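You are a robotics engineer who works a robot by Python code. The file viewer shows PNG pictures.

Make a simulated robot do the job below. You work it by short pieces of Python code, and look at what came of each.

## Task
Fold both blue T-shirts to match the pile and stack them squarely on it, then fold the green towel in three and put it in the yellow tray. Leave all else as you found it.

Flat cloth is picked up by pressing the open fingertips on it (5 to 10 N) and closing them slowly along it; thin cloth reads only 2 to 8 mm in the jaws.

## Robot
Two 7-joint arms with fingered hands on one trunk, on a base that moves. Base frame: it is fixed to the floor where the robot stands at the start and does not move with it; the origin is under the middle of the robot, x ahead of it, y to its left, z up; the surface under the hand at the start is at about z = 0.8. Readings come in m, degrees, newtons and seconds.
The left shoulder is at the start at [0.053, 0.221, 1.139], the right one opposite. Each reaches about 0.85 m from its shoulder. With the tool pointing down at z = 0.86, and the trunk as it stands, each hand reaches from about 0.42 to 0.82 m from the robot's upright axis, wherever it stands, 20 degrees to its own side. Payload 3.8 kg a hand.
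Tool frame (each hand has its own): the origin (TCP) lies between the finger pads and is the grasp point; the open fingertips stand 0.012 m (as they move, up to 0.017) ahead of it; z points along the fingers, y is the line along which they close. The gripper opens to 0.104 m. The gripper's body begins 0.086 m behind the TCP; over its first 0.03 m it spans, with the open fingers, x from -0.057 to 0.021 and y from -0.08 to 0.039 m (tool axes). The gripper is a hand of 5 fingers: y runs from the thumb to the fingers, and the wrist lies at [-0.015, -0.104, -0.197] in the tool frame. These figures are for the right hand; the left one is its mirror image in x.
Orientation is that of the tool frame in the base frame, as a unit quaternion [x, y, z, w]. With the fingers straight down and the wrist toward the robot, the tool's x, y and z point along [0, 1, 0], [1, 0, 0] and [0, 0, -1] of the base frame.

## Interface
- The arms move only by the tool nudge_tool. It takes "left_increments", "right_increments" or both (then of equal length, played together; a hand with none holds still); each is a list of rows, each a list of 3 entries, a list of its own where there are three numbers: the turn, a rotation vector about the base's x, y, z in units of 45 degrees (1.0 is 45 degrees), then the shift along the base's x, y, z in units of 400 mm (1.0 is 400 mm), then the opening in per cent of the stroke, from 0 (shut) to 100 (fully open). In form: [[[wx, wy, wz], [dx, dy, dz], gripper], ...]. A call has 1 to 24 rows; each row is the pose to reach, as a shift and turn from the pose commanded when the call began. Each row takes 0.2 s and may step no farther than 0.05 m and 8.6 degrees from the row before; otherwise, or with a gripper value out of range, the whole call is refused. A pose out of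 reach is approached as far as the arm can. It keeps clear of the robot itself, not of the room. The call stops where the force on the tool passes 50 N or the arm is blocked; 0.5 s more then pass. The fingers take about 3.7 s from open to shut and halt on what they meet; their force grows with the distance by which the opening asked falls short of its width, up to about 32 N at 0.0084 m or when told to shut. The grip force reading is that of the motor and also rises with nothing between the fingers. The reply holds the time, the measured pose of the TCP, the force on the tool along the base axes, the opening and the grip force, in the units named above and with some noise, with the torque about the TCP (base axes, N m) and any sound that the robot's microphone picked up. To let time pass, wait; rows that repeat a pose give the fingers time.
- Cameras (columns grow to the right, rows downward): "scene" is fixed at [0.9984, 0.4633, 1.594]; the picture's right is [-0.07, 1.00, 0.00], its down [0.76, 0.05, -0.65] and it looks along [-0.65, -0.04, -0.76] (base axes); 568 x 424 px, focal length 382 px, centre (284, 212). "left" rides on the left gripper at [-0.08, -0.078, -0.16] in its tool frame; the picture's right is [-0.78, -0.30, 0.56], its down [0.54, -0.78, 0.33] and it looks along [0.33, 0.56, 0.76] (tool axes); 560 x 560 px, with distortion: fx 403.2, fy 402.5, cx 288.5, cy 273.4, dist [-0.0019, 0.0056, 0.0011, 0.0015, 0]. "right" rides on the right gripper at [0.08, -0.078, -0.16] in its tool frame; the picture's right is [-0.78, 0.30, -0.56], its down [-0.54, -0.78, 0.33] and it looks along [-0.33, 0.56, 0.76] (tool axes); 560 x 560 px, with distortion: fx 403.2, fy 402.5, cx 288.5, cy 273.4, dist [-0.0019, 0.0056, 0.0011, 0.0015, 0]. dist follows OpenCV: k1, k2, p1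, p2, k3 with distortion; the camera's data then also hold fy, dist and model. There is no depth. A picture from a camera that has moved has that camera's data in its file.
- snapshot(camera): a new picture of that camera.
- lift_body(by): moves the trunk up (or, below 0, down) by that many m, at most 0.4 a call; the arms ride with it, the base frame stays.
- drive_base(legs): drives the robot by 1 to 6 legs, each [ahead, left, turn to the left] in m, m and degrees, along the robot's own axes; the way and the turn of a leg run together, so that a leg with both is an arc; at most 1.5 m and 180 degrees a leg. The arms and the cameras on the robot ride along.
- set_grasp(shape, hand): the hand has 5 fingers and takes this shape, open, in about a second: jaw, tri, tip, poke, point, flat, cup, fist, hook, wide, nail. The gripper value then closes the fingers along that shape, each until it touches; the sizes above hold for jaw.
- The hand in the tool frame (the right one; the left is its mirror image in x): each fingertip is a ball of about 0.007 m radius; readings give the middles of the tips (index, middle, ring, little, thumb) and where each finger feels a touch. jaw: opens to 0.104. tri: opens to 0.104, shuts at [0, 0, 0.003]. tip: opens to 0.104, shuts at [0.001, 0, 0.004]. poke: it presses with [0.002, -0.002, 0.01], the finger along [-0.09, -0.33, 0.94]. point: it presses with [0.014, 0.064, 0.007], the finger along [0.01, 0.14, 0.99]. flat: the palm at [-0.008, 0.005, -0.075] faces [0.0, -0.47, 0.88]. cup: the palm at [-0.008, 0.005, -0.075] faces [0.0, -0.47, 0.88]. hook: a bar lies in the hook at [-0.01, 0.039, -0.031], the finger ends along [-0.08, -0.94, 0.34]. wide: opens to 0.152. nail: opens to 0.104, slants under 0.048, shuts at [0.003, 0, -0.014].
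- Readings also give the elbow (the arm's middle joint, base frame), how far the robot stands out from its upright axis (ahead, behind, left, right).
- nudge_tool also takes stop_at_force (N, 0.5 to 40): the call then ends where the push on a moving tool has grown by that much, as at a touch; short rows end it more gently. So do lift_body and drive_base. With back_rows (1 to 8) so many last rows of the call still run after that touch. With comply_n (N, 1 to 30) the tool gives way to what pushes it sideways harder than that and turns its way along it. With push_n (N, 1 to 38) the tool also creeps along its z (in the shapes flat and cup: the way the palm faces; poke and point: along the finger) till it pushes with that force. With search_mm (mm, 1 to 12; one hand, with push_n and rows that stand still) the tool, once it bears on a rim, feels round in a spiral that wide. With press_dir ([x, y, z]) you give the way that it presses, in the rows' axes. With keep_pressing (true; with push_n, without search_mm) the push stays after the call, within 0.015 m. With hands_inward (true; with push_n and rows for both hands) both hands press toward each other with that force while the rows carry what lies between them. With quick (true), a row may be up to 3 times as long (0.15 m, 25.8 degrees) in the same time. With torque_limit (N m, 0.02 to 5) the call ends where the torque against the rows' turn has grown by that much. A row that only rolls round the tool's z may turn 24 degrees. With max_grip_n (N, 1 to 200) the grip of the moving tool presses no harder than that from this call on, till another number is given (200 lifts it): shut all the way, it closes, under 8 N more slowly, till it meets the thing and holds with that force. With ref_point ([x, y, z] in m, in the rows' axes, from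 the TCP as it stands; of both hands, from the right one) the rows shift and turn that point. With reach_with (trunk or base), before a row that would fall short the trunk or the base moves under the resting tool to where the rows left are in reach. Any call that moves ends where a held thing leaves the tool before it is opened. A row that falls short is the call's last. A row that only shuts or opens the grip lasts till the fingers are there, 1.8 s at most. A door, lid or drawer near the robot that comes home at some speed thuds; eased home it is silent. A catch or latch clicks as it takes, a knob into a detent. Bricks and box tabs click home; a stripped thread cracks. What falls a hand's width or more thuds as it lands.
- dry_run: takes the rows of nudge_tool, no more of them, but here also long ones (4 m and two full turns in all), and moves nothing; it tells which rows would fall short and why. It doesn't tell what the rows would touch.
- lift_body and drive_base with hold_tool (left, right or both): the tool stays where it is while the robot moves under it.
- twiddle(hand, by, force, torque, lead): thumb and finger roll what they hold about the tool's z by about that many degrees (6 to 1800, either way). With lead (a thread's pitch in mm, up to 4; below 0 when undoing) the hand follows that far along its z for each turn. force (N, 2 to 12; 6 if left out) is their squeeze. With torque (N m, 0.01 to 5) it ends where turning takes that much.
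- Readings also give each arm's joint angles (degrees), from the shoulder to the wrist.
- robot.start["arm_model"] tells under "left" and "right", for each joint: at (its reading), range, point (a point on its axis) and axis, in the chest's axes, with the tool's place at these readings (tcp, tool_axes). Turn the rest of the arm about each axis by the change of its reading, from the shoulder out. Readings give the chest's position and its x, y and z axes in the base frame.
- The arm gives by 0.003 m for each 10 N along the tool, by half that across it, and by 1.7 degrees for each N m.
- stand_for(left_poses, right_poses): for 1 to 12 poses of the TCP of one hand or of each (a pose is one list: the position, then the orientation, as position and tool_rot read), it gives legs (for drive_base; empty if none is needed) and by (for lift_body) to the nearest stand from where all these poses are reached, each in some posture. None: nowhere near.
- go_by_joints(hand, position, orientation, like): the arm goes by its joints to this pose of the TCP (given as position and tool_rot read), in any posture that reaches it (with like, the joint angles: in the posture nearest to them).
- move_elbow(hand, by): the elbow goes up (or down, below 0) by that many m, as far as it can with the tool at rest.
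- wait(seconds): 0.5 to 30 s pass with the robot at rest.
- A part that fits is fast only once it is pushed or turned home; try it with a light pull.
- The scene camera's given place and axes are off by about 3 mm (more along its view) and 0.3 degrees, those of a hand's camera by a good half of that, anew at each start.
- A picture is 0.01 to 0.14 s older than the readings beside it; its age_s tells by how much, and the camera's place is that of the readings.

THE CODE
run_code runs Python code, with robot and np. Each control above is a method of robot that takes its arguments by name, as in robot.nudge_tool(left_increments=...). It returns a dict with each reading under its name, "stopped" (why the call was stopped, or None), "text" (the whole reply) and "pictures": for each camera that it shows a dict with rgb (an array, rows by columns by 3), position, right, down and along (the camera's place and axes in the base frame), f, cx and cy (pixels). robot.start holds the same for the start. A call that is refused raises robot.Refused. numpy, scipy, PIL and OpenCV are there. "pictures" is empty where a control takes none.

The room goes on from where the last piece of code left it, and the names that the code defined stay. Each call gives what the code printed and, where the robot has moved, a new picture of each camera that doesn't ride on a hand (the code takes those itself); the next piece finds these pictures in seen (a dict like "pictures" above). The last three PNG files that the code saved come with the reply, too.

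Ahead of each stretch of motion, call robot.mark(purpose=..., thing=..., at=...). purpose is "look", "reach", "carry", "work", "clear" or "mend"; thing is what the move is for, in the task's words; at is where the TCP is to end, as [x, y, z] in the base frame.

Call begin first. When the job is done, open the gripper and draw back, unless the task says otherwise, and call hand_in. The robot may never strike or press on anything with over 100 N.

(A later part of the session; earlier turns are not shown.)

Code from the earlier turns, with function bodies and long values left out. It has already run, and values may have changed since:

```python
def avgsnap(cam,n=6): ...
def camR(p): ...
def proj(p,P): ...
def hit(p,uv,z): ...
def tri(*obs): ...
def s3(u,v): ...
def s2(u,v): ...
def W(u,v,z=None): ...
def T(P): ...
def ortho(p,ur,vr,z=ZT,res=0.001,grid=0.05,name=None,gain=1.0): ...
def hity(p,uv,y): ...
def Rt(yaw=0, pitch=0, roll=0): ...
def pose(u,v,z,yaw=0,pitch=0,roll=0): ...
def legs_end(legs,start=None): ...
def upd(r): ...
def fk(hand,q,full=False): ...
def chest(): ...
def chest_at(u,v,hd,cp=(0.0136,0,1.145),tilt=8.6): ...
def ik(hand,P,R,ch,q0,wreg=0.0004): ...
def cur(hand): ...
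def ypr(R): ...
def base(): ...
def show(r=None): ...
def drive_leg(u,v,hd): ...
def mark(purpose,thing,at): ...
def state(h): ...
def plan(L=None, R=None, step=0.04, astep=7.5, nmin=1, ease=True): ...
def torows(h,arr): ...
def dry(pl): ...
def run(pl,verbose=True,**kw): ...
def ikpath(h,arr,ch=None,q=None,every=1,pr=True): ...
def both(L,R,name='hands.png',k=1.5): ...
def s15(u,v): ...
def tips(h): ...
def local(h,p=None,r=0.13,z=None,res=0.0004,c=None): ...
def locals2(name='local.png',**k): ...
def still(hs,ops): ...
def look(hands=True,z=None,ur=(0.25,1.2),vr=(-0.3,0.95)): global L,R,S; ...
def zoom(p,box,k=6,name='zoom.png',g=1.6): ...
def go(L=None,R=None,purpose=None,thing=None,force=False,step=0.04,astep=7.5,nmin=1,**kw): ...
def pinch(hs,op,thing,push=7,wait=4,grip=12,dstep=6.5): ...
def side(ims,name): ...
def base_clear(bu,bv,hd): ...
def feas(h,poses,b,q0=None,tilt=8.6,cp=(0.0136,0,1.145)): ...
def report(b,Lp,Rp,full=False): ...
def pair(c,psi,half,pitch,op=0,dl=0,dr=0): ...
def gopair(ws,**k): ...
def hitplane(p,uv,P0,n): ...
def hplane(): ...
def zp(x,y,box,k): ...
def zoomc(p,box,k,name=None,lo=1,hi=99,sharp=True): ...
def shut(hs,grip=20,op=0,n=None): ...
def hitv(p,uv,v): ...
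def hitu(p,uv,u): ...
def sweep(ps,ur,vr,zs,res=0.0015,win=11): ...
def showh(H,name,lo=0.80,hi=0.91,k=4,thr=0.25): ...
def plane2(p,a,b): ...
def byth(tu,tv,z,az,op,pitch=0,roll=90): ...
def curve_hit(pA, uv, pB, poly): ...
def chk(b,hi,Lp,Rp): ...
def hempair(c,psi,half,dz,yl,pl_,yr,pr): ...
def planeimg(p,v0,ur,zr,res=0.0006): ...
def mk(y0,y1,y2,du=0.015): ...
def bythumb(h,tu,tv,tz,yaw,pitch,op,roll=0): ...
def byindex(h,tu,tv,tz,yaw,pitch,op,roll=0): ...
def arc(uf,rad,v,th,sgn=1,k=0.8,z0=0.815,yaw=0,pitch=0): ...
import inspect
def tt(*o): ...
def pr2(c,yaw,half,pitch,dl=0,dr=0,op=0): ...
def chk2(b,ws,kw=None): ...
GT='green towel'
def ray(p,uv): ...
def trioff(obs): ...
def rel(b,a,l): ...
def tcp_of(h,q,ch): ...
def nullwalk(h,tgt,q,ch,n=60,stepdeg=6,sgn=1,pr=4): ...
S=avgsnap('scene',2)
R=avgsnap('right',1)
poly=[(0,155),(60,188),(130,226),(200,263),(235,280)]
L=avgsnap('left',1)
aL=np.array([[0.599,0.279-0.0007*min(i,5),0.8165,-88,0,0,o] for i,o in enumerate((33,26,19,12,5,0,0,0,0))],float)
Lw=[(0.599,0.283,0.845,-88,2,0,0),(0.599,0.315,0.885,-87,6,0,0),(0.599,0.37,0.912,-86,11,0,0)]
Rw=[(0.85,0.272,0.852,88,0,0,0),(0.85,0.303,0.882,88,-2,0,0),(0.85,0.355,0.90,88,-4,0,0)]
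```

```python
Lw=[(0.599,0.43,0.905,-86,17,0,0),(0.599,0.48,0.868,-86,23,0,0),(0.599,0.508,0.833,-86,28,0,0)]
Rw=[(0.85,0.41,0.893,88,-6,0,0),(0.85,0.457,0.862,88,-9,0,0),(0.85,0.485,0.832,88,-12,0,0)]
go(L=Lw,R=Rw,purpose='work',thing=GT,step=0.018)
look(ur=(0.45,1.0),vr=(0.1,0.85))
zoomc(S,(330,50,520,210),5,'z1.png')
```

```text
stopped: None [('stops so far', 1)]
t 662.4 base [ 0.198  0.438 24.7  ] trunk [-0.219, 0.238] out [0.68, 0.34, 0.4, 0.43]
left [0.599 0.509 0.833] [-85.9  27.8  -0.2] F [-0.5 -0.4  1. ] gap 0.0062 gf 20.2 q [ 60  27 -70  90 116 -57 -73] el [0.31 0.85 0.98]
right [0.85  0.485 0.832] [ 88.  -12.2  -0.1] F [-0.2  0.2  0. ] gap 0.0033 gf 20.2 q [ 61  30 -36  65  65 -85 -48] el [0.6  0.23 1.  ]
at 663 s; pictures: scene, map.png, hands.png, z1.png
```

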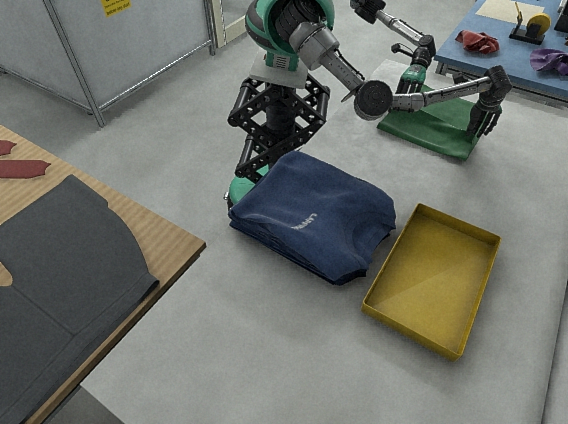

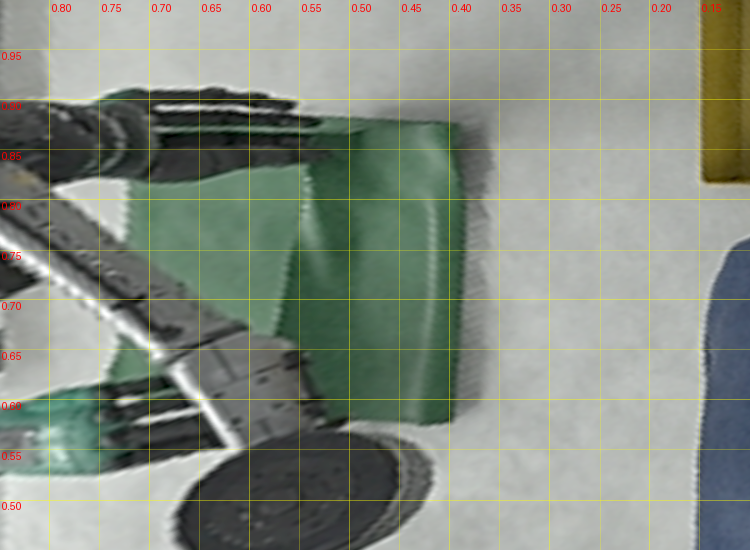

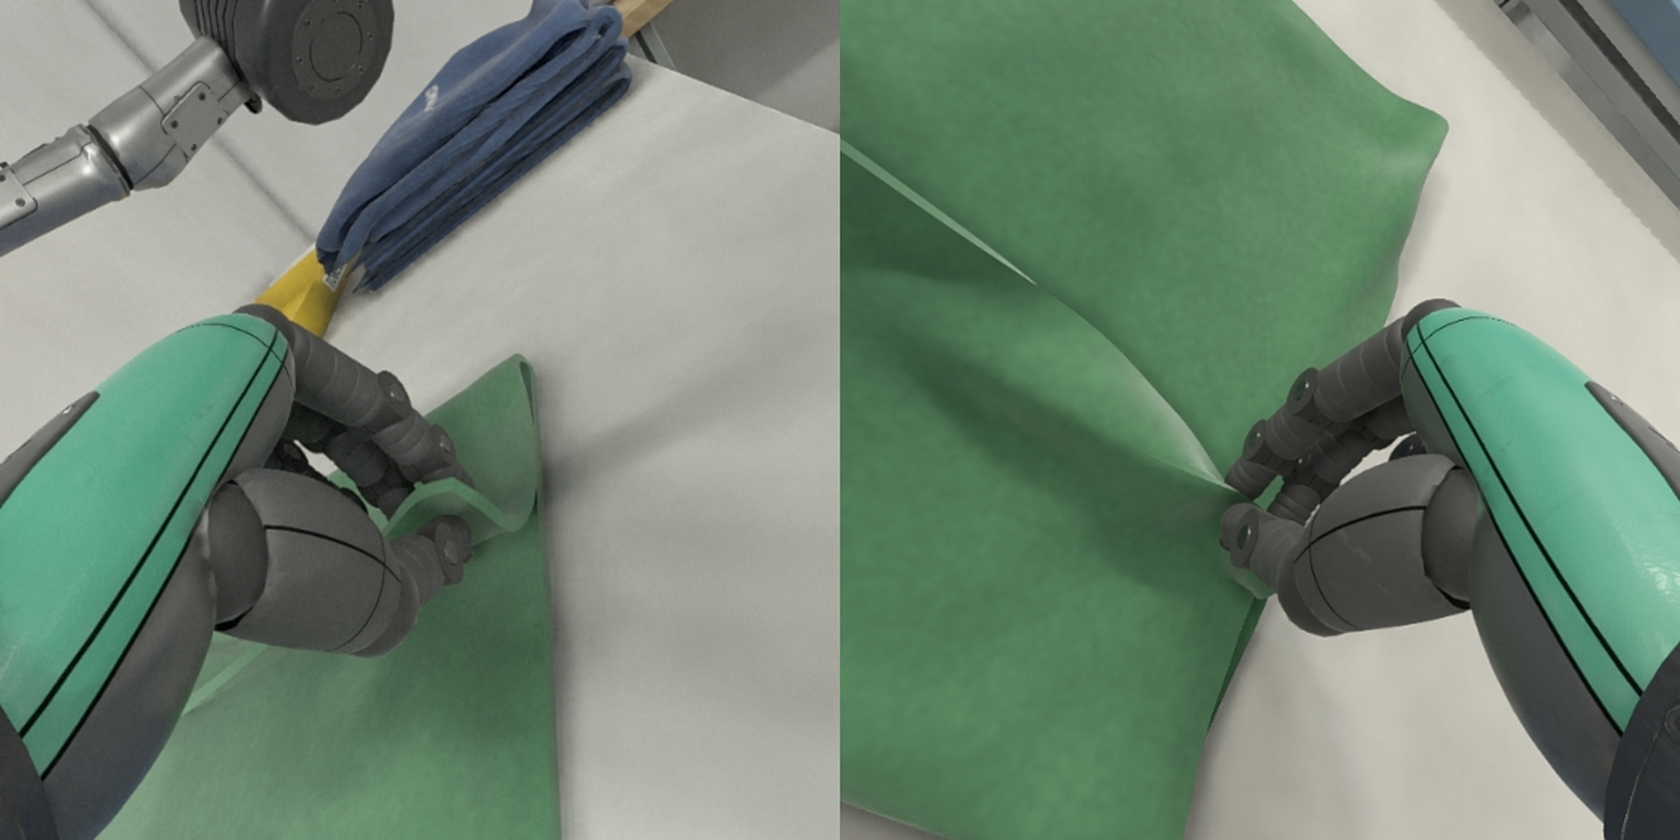

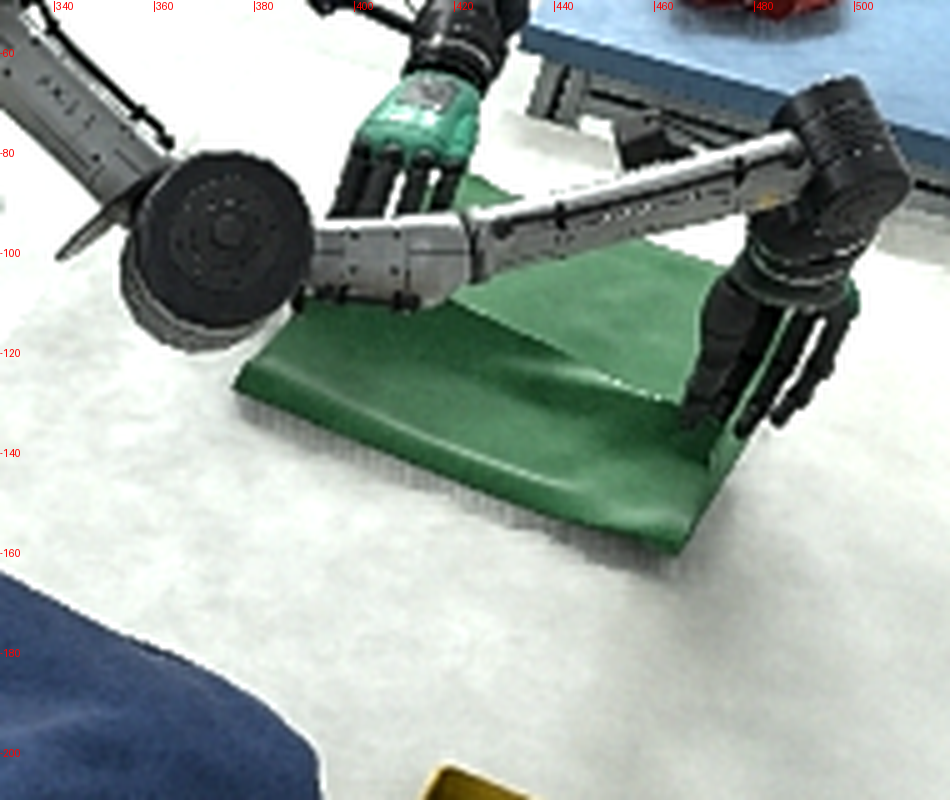

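```python
print([T(hit(L,(347,237),z)).round(3) for z in (0.808,0.815,0.822)],[T(hit(R,(20,545),z)).round(3) for z in (0.808,0.815,0.822)])
mark('work',GT,(0.85,0.492,0.826))
aL=np.array([[0.599,0.514,0.829,-86,28,0,0],[0.599,0.517,0.828,-86,28,0,0]]+[[0.599,0.517+0.0,0.829+0.002*i,-86,28,0,o] for i,o in enumerate((14,28,36,36))],float)
aR=np.array([[0.85,0.49,0.828,88,-10,0,0],[0.85,0.493,0.826,88,-8,0,0]]+[[0.85,0.493,0.827+0.001*i,88,-6,0,o] for i,o in enumerate((14,28,36,36))],float)
run({'left':aL,'right':aR})
for h in ('left','right'): print(tips(h).round(3))
L=avgsnap('left',1);R=avgsnap('right',1);both(L,R)
```

```text
[array([0.578, 0.388, 0.808]), array([0.574, 0.402, 0.815]), array([0.571, 0.416, 0.822])] [array([0.793, 0.376, 0.808]), array([0.792, 0.378, 0.815]), array([0.791, 0.381, 0.822])]
stopped: None [('stops so far', 1)]
t 664.9 base [ 0.198  0.438 24.7  ] trunk [-0.219, 0.238] out [0.69, 0.34, 0.41, 0.43]
left [0.599 0.516 0.835] [-85.9  28.2   0.1] F [-0.3 -0.5  1.1] gap 0.0354 gf 0.1 q [ 60  28 -71  90 118 -57 -74] el [0.31 0.85 0.98]
right [0.85  0.492 0.83 ] [87.9 -6.1  0.2] F [-0.2  0.2 -0.1] gap 0.0352 gf 0.0 q [ 58  30 -33  66  68 -82 -50] el [0.59 0.23 0.99]
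[[0.594 0.491 0.844]
 [0.612 0.492 0.844]
 [0.629 0.493 0.848]
 [0.642 0.499 0.859]
 [0.597 0.538 0.82 ]]
[[0.844 0.518 0.824]
 [0.861 0.518 0.823]
 [0.878 0.517 0.827]
 [0.894 0.521 0.838]
 [0.849 0.466 0.83 ]]
at 665 s; pictures: scene, hands.png
```

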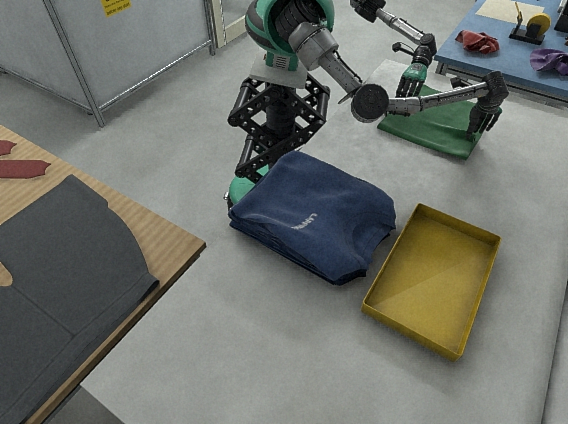

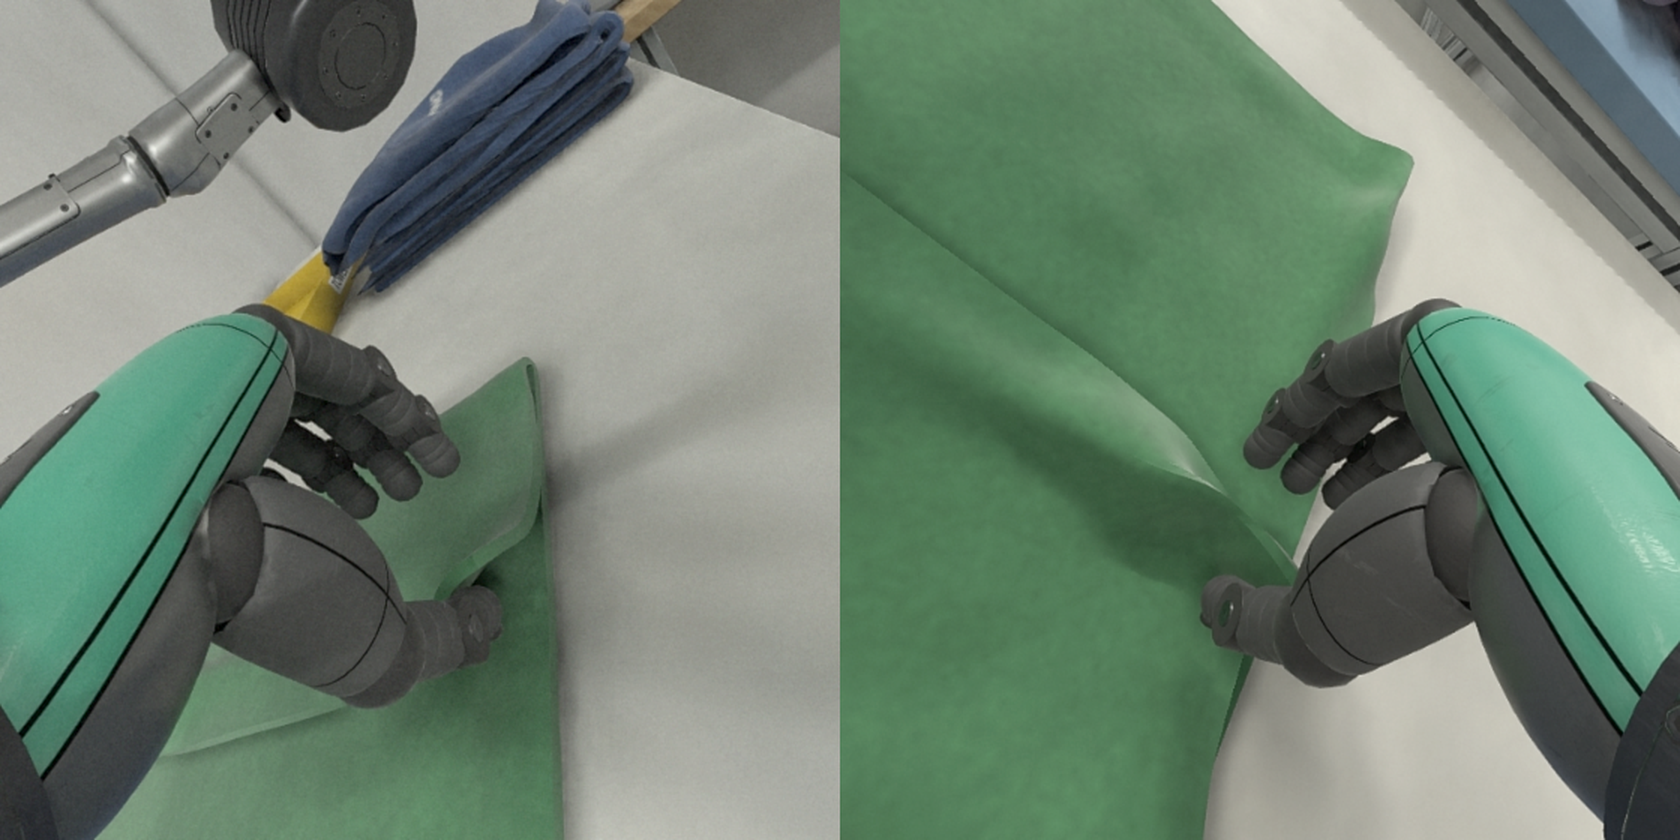

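```python
Lw=[(0.599,0.535,0.838,-86,26,0,38),(0.605,0.565,0.875,-80,12,0,38),(0.618,0.585,0.895,-75,0,0,36)]
Rw=[(0.85,0.493,0.85,87,-5,0,38),(0.845,0.53,0.885,80,-2,0,38),(0.835,0.565,0.90,75,0,0,36)]
go(L=Lw,R=Rw,purpose='clear',thing=GT,step=0.025)
R1=avgsnap('right',2);L1=avgsnap('left',2)
print(base_clear(0.21,0.55,25))
mark('reach',GT,(0.847,0.677,0.90))
r=robot.drive_base(legs=[drive_leg(0.21,0.55,24.7)]); upd(r); show(r)
look(ur=(0.45,1.0),vr=(0.25,0.85))
zoomc(S,(350,50,520,190),6,'z1.png')
```

```text
stopped: None [('stops so far', 1)]
t 666.5 base [ 0.198  0.438 24.7  ] trunk [-0.219, 0.238] out [0.7, 0.34, 0.41, 0.42]
left [0.619 0.586 0.895] [-75.1   0.   -0.2] F [-0.4 -0.7  0.8] gap 0.037 gf 0.1 q [ 83  31 -79  98  99 -65 -39] el [0.34 0.88 1.07]
right [0.835 0.565 0.901] [75.1  0.1 -0. ] F [-0.1 -0.  -0.1] gap 0.0367 gf 0.1 q [ 60  27 -32  77  62 -79 -26] el [0.59 0.24 1.  ]
(np.float64(0.051), np.float64(0.036))
stopped: None [('stops so far', 1)]
t 668.1 base [ 0.21   0.553 24.5  ] trunk [-0.219, 0.237] out [0.7, 0.38, 0.42, 0.42]
left [0.629 0.702 0.894] [-75.1   0.2  -0.1] F [-0.4 -0.3  0.9] gap 0.0367 gf 0.1 q [ 82  31 -79  98  99 -64 -39] el [0.35 1.   1.07]
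right [0.845 0.682 0.9  ] [75.2 -0.   0. ] F [-0.1  0.3 -0.1] gap 0.0367 gf 0.1 q [ 60  27 -32  77  62 -79 -26] el [0.61 0.36 0.99]
at 668 s; pictures: scene, map.png, hands.png, z1.png
```

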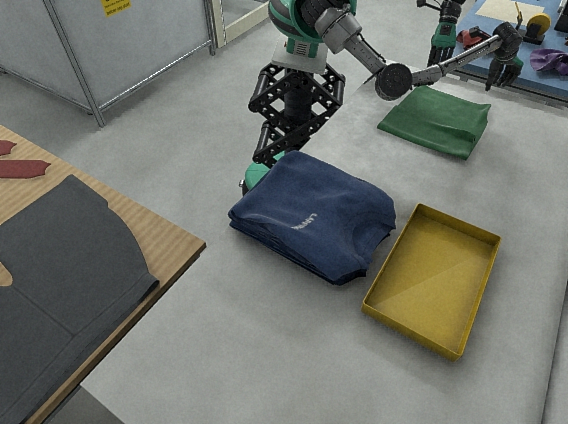

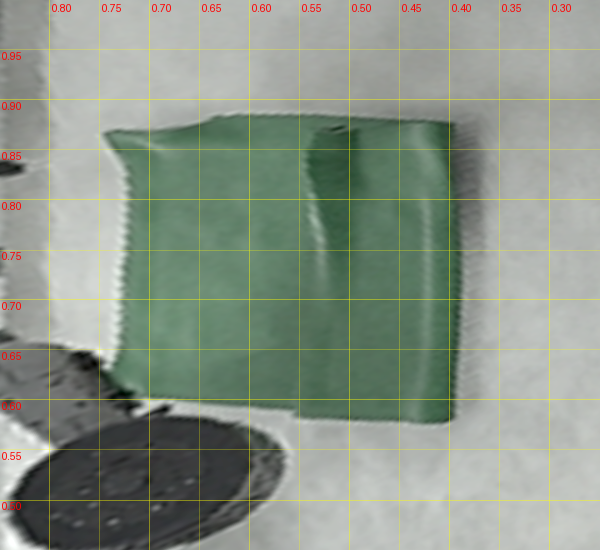

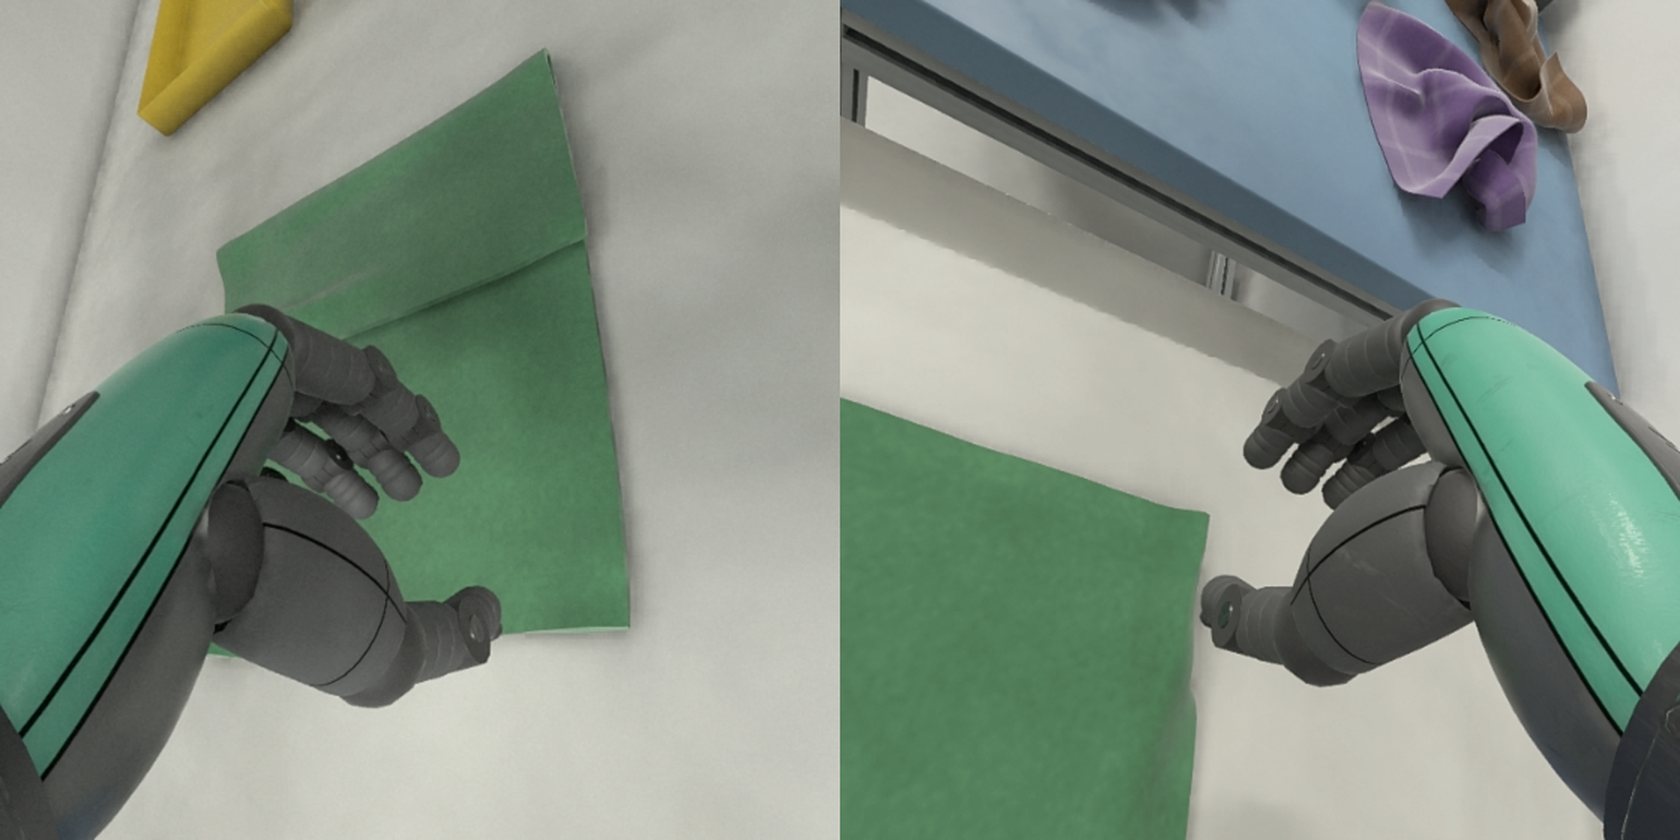

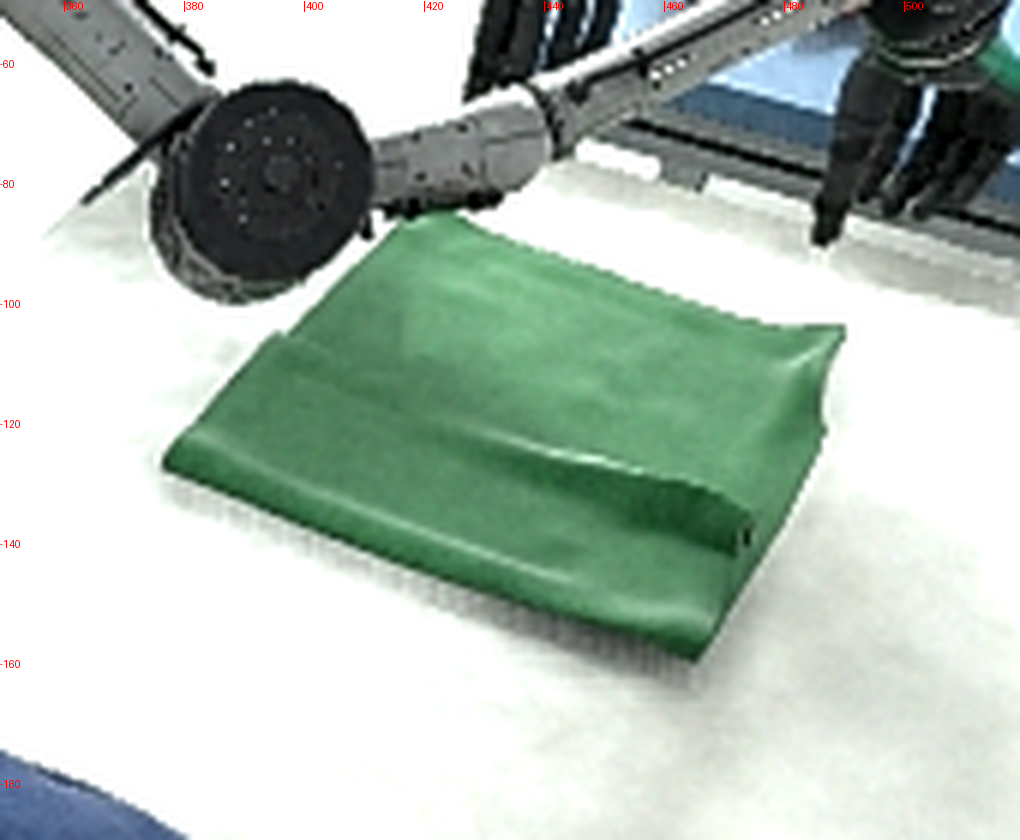

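```python
look((0.5,1.0),(0.3,0.85))
print(state('left'),state('right'),base())
import inspect
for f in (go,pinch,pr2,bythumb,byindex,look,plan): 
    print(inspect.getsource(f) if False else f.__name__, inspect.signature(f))
```

```text
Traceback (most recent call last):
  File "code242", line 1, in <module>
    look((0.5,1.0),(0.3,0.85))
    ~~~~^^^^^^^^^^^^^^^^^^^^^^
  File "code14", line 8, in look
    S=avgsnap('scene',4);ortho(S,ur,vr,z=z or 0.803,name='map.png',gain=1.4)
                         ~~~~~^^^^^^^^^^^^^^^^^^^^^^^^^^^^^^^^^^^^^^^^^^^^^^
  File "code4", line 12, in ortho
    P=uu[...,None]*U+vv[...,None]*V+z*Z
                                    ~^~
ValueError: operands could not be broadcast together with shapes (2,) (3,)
at 668 s; pictures: none, as the robot has not moved
```

```python
look(ur=(0.5,1.0),vr=(0.3,0.85))
print(state('left'),state('right'),base())
```

```text
[  0.62852153   0.70197405   0.8944     -75.1          0.2
  -0.1         36.        ] [ 0.84480296  0.68201323  0.9        75.2        -0.          0.
 36.        ] (np.float64(0.21019330120174418), np.float64(0.5530580675931893), 24.499999999999993)
at 668 s; pictures: map.png, hands.png
```

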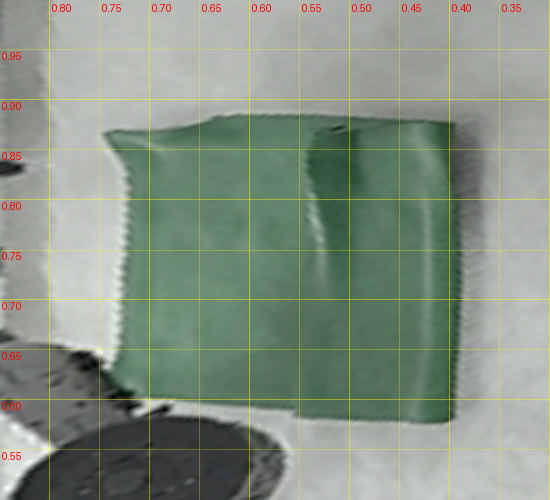

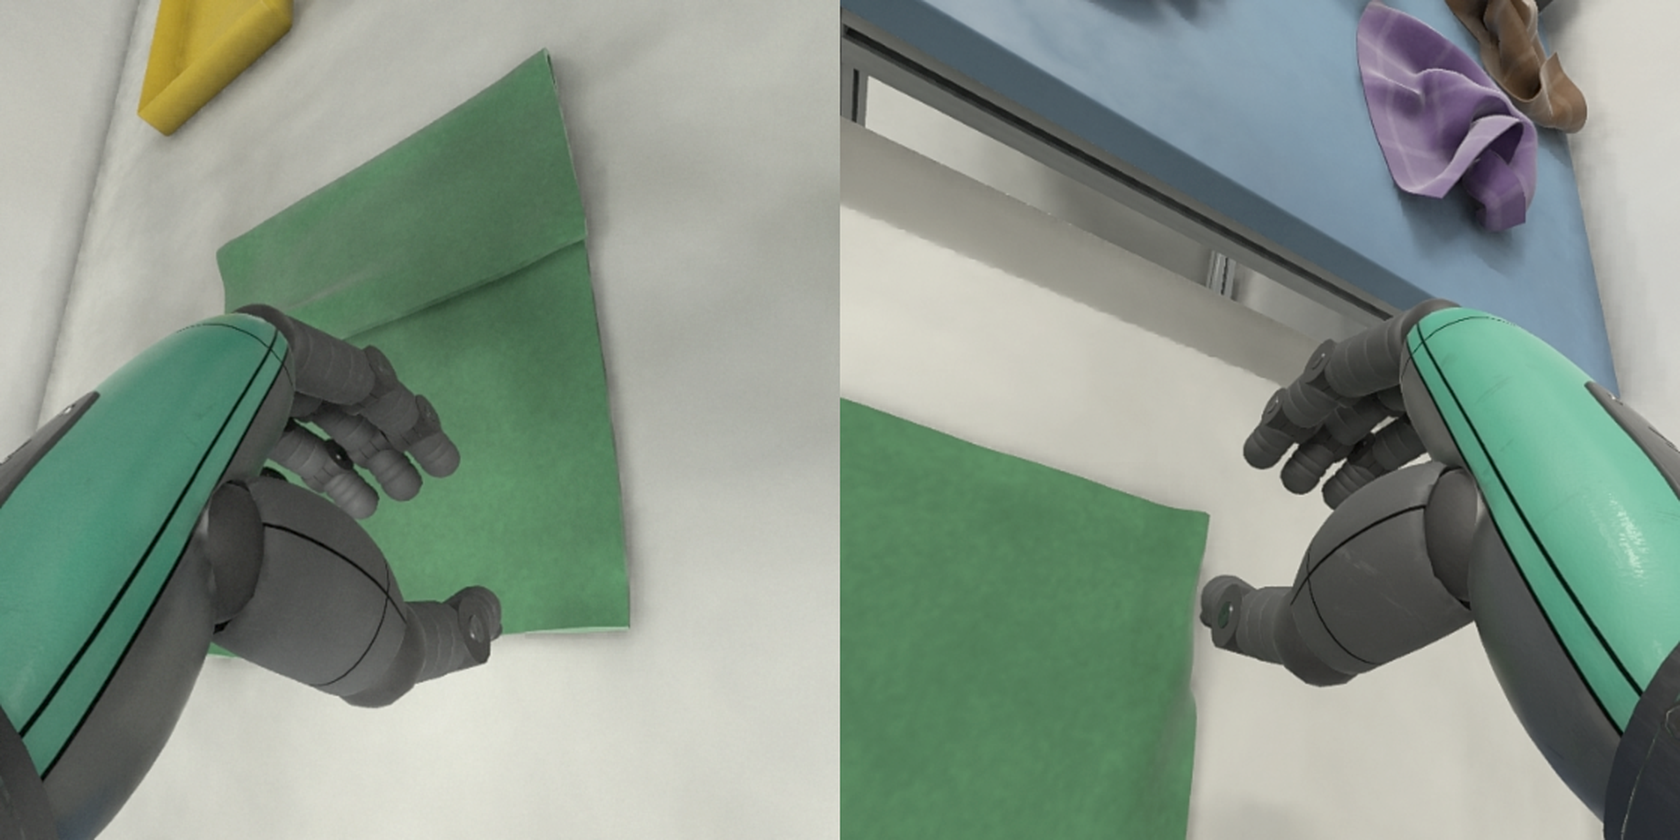

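```python
ortho(L,(0.5,1.0),(0.3,0.85),z=0.805,name='oL.png',gain=1.3)
ortho(R,(0.5,1.0),(0.3,0.85),z=0.805,name='oR.png',gain=1.3)
from PIL import Image
Image.fromarray(S['rgb'].astype(np.uint8)).resize((1136,848),Image.LANCZOS).save('scene.png')
print(tips('left'));print(tips('right'))
```

```text
[[0.6289208  0.67598638 0.89029495]
 [0.64603004 0.68013575 0.89055286]
 [0.66276441 0.68222953 0.89411894]
 [0.67654239 0.68501126 0.9060872 ]
 [0.62161789 0.72744571 0.89131709]]
[[0.84505578 0.70873973 0.8965    ]
 [0.86168798 0.70474725 0.8958    ]
 [0.8772767  0.70072087 0.8996    ]
 [0.89381548 0.69871869 0.9119    ]
 [0.83840324 0.65629449 0.8974    ]]
at 668 s; pictures: oL.png, oR.png, scene.png
```

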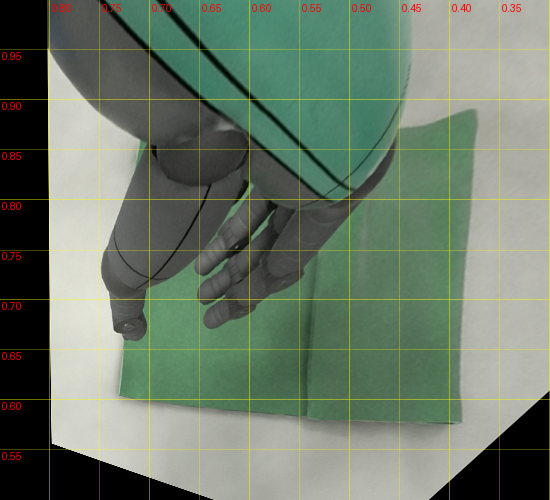

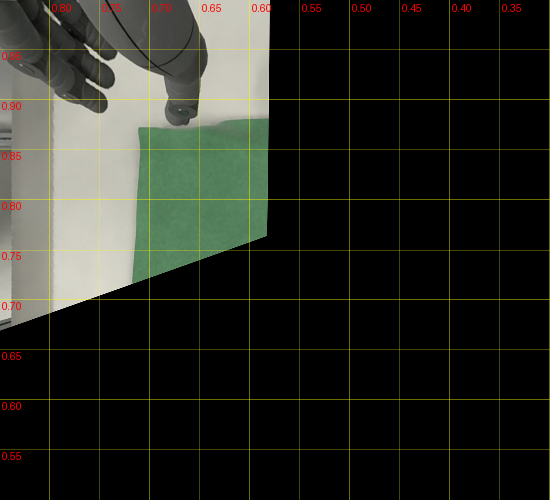

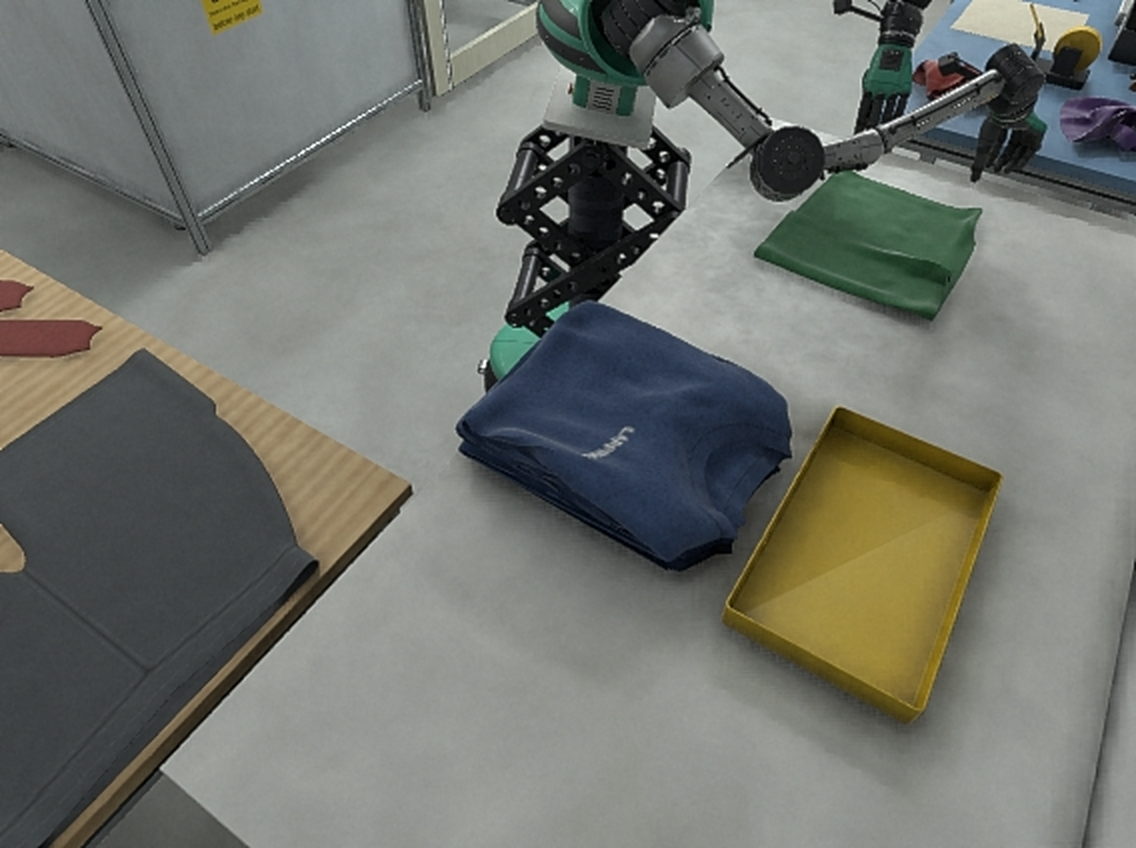

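```python
zoomc(S,(365,70,505,170),8,'z.png')
E,e=tri((S,(490.5,104.2)),(R,((1209-840)/1.5,514/1.5)));print(T(E),e)
for z in (0.805,0.81,0.82): print(z,T(hit(L,(629/1.5,629/1.5),z)))
# point of fold far corner
F,e=tri((S,(468,158)),(L,(548/1.5,49/1.5)));print(T(F),e)
F,e=tri((S,(377,127)),(L,(548/1.5,49/1.5)));print(T(F),e)
print(T(hit(L,(585/1.5,238/1.5),0.81)))
```

```text
[0.86698769 0.70710609 0.82254319] [0.002372779237854095, 0.0023727792378539342]
0.805 [0.60522116 0.73226243 0.805     ]
0.81 [0.60375146 0.73276294 0.81      ]
0.82 [0.60081206 0.73376396 0.82      ]
[0.72980898 0.38273147 0.80349268] [0.152519228363911, 0.1525192283639109]
[0.57876064 0.39599109 0.80645577] [0.003474169387463588, 0.003474169387463194]
[0.58227187 0.54827822 0.81      ]
at 668 s; pictures: z.png
```

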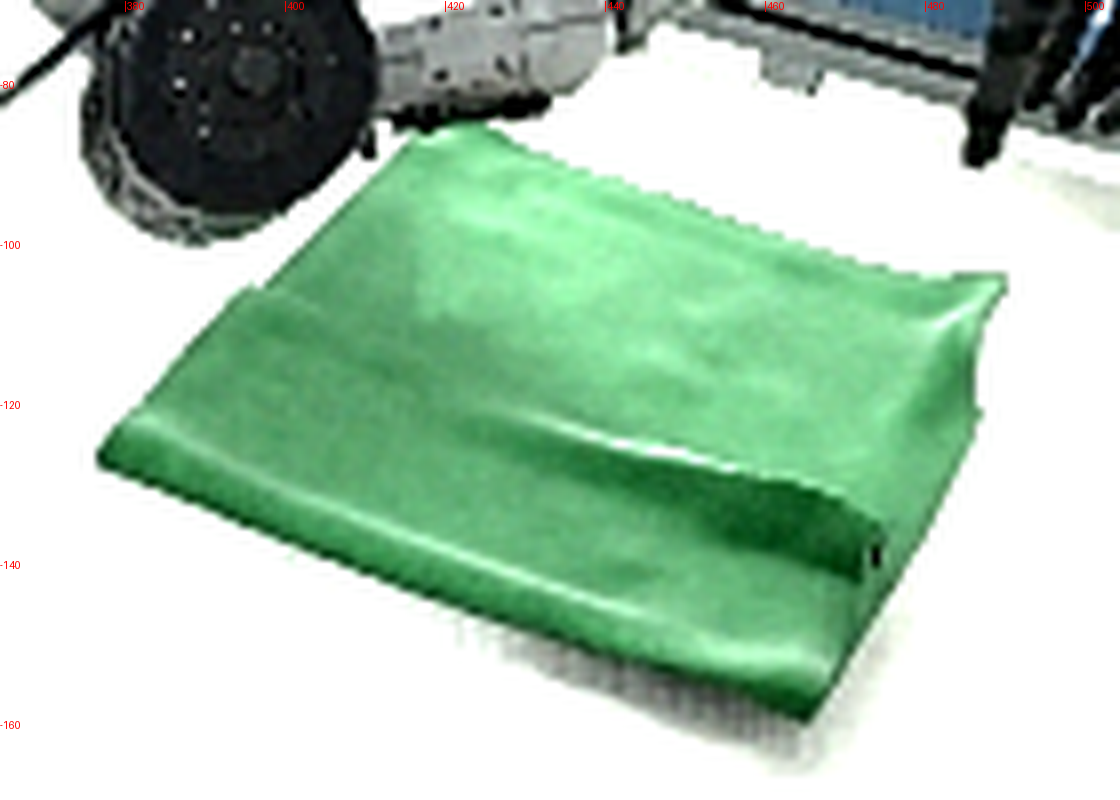

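```python
Lp=[(0.629,0.702,0.814,-78,0,0,34),(0.62,0.56,0.93,-78,0,0,0),(0.607,0.41,0.835,-75,0,0,0)]
Rp=[(0.841,0.680,0.814,77,0,0,34),(0.845,0.55,0.93,77,0,0,0),(0.85,0.41,0.835,80,0,0,0)]
for b in [(0.21,0.553,24.5),(0.21,0.48,24.5),(0.21,0.42,24.5),(0.21,0.36,24.5),(0.19,0.45,15),(0.18,0.5,8)]:
    print(b,base_clear(*b)); print(chk(b,0,Lp,Rp))
pl=plan(L=Lp,R=Rp)
print(type(pl), dry(pl))
```

```text
(0.21, 0.553, 24.5) (np.float64(0.049), np.float64(0.037))
(0.21, 0.553, 24.5) (0.049, 0.037)
    l [  0.63   0.7    0.81 -78.     0.     0.    34.  ] e0 m52 [ 76  29 -82  92  97 -60 -48] [0.35 0.99 1.04]
    l [  0.62   0.56   0.93 -78.     0.     0.     0.  ] e0 m35 [ 88  12 -81  96  93 -63 -23] [0.41 0.92 1.09]
    l [  0.61   0.41   0.84 -75.     0.     0.     0.  ] e0 m12 [ 80 -11 -92  80  77 -52  -9] [0.44 0.81 1.05]
    r [ 0.84  0.68  0.81 77.    0.    0.   34.  ] e0 m45 [ 54  26 -34  72  61 -70 -34] [0.59 0.36 0.97]
    r [ 0.84  0.55  0.93 77.    0.    0.    0.  ] e0 m30 [ 53  43 -22  87  74 -85 -33] [0.59 0.27 1.  ]
    r [ 0.85  0.41  0.84 80.    0.    0.    0.  ] e0 m34 [ 32  53  -8  80  84 -81 -58] [0.54 0.21 0.99]
None
(0.21, 0.48, 24.5) (np.float64(0.09), np.float64(0.037))
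(0.21, 0.48, 24.5) (0.09, 0.037)
    l [  0.63   0.7    0.81 -78.     0.     0.    34.  ] e0 m51 [ 75  36 -79  89 102 -64 -59] [0.32 0.93 1.04]
    l [  0.62   0.56   0.93 -78.     0.     0.     0.  ] e0 m45 [ 86  23 -79  99  98 -66 -31] [0.38 0.9  1.09]
    l [  0.61   0.41   0.84 -75.     0.     0.     0.  ] e0 m25 [ 79   2 -89  90  79 -54 -13] [0.43 0.8  1.04]
    r [ 0.84  0.68  0.81 77.    0.    0.   34.  ] e0 m38 [ 61  15 -38  59  57 -67 -33] [0.59 0.35 0.98]
    r [ 0.84  0.55  0.93 77.    0.    0.    0.  ] e0 m31 [ 59  34 -28  82  68 -84 -29] [0.6  0.25 1.  ]
    r [ 0.85  0.41  0.84 80.    0.    0.    0.  ] e0 m36 [ 39  47 -16  82  78 -79 -50] [0.55 0.17 0.98]
None
(0.21, 0.42, 24.5) (np.float64(0.132), np.float64(0.037))
(0.21, 0.42, 24.5) (0.132, 0.037)
    l [  0.63   0.7    0.81 -78.     0.     0.    34.  ] e0 m47 [ 74  39 -77  84 106 -68 -67] [0.3  0.88 1.05]
    l [  0.62   0.56   0.93 -78.     0.     0.     0.  ] e0 m45 [ 85  30 -76  99 102 -68 -38] [0.35 0.86 1.08]
    l [  0.61   0.41   0.84 -75.     0.     0.     0.  ] e0 m34 [ 78  11 -87  96  81 -55 -19] [0.4  0.78 1.04]
    r [ 0.84  0.68  0.81 77.    0.    0.   34.  ] e0 m22 [ 69   4 -39  42  56 -62 -35] [0.59 0.35 1.01]
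    r [ 0.84  0.55  0.93 77.    0.    0.    0.  ] e0 m33 [ 64  26 -32  75  63 -82 -27] [0.61 0.24 1.01]
    r [ 0.85  0.41  0.84 80.    0.    0.    0.  ] e0 m37 [ 45  40 -21  80  73 -78 -45] [0.57 0.14 0.97]
None
(0.21, 0.36, 24.5) (np.float64(0.18), np.float64(0.037))
(0.21, 0.36, 24.5) (0.18, 0.037)
    l [  0.63   0.7    0.81 -78.     0.     0.    34.  ] e0 m42 [ 74  41 -75  77 109 -73 -76] [0.3  0.83 1.05]
    l [  0.62   0.56   0.93 -78.     0.     0.     0.  ] e0 m43 [ 84  37 -74  97 105 -72 -46] [0.33 0.82 1.08]
    l [  0.61   0.41   0.84 -75.     0.     0.     0.  ] e0 m44 [ 76  21 -84 100  85 -57 -26] [0.38 0.76 1.04]
    r [ 0.84  0.68  0.81 77.    0.    0.   34.  ] e12 m-9 [ 83 -10 -53  11  73 -50 -44] [0.57 0.36 1.08]
    r [ 0.84  0.55  0.93 77.    0.    0.    0.  ] e0 m43 [ 76  24 -51  66  73 -72 -23] [0.63 0.2  1.05]
    r [ 0.85  0.41  0.84 80.    0.    0.    0.  ] e0 m49 [ 59  43 -46  77  82 -66 -38] [0.6  0.09 1.01]
None
(0.19, 0.45, 15) (np.float64(0.11), np.float64(0.07))
(0.19, 0.45, 15) (0.11, 0.07)
    l [  0.63   0.7    0.81 -78.     0.     0.    34.  ] e0 m52 [ 73  50 -77  92 106 -63 -62] [0.32 0.92 1.05]
    l [  0.62   0.56   0.93 -78.     0.     0.     0.  ] e0 m40 [ 85  38 -76 104 100 -65 -32] [0.38 0.89 1.09]
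    l [  0.61   0.41   0.84 -75.     0.     0.     0.  ] e0 m40 [ 78  17 -86  97  78 -54 -12] [0.43 0.8  1.04]
    r [ 0.84  0.68  0.81 77.    0.    0.   34.  ] e14 m-9 [ 82 -12 -39  11  63 -55 -53] [0.54 0.4  1.08]
    r [ 0.84  0.55  0.93 77.    0.    0.    0.  ] e0 m35 [ 73  14 -37  58  64 -80 -37] [0.57 0.27 1.04]
    r [ 0.85  0.41  0.84 80.    0.    0.    0.  ] e0 m36 [ 59  29 -30  62  72 -79 -55] [0.54 0.18 0.99]
None
(0.18, 0.5, 8) (np.float64(0.074), np.float64(0.093))
(0.18, 0.5, 8) (0.074, 0.093)
    l [  0.63   0.7    0.81 -78.     0.     0.    34.  ] e0 m45 [ 72  55 -78  99 103 -57 -53] [0.34 0.97 1.06]
    l [  0.62   0.56   0.93 -78.     0.     0.     0.  ] e0 m37 [ 86  40 -78 107  96 -62 -23] [0.41 0.92 1.09]
    l [  0.61   0.41   0.84 -75.     0.     0.     0.  ] e0 m39 [ 79  16 -87  96  74 -53  -4] [0.46 0.82 1.04]
    r [ 0.84  0.68  0.81 77.    0.    0.   34.  ] e25 m-9 [ 81 -15 -39  11  64 -55 -58] [0.52 0.42 1.08]
    r [ 0.84  0.55  0.93 77.    0.    0.    0.  ] e0 m26 [ 78   8 -37  46  66 -81 -47] [0.54 0.31 1.06]
    r [ 0.85  0.41  0.84 80.    0.    0.    0.  ] e0 m26 [ 67  20 -32  46  71 -81 -66] [0.52 0.24 1.02]
None
<class 'dict'> [('every row is in reach', '')]
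at 668 s; pictures: scene
```

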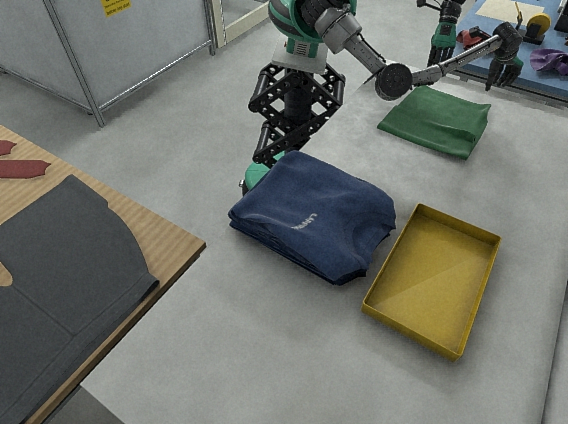

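```python
go(L=[(0.629,0.702,0.816,-78,0,0,34)],R=[(0.841,0.680,0.816,77,0,0,34)],purpose='reach',thing=GT,step=0.03)
pinch(['left','right'],34,GT,push=7,wait=4,grip=20)
print(state('left'),state('right'))
L=avgsnap('left',2);R=avgsnap('right',2);both(L,R)
```

```text
stopped: None [('stops so far', 1)]
t 669.8 base [ 0.21   0.552 24.5  ] trunk [-0.219, 0.237] out [0.7, 0.38, 0.41, 0.41]
left [0.629 0.701 0.816] [-77.8  -0.    0.3] F [-0.4 -0.7  1.3] gap 0.0352 gf 0.0 q [ 75  29 -81  92  96 -60 -48] el [0.34 0.98 1.04]
right [0.84  0.678 0.816] [76.7 -0.1  0.2] F [-0.1  0.3  0.4] gap 0.035 gf 0.2 q [ 53  26 -33  73  61 -71 -33] el [0.59 0.36 0.97]
stopped: None [('left_mean force', [0.67, -0.58, 4.75]), ('right_mean force', [-0.82, 0.3, 5.22]), ('stops so far', 1)]
t 673.7 base [ 0.21   0.553 24.5  ] trunk [-0.219, 0.237] out [0.69, 0.38, 0.4, 0.41]
left [0.628 0.7   0.809] [-77.9   0.2   0.4] F [-0.6 -0.4  7.6] gap 0.0112 gf 20.1 q [ 74  28 -82  92  95 -60 -48] el [0.34 0.98 1.03]
right [0.84  0.679 0.809] [76.7  0.4 -0.2] F [-0.2  1.2  7.2] gap 0.0103 gf 19.3 q [ 53  26 -33  72  61 -69 -34] el [0.58 0.36 0.96]
[  0.62810835   0.70003259   0.8091     -77.9          0.2
   0.4          0.        ] [ 0.84049218  0.67906243  0.809      76.7         0.4        -0.2
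  0.        ]
at 674 s; pictures: scene, hands.png
```

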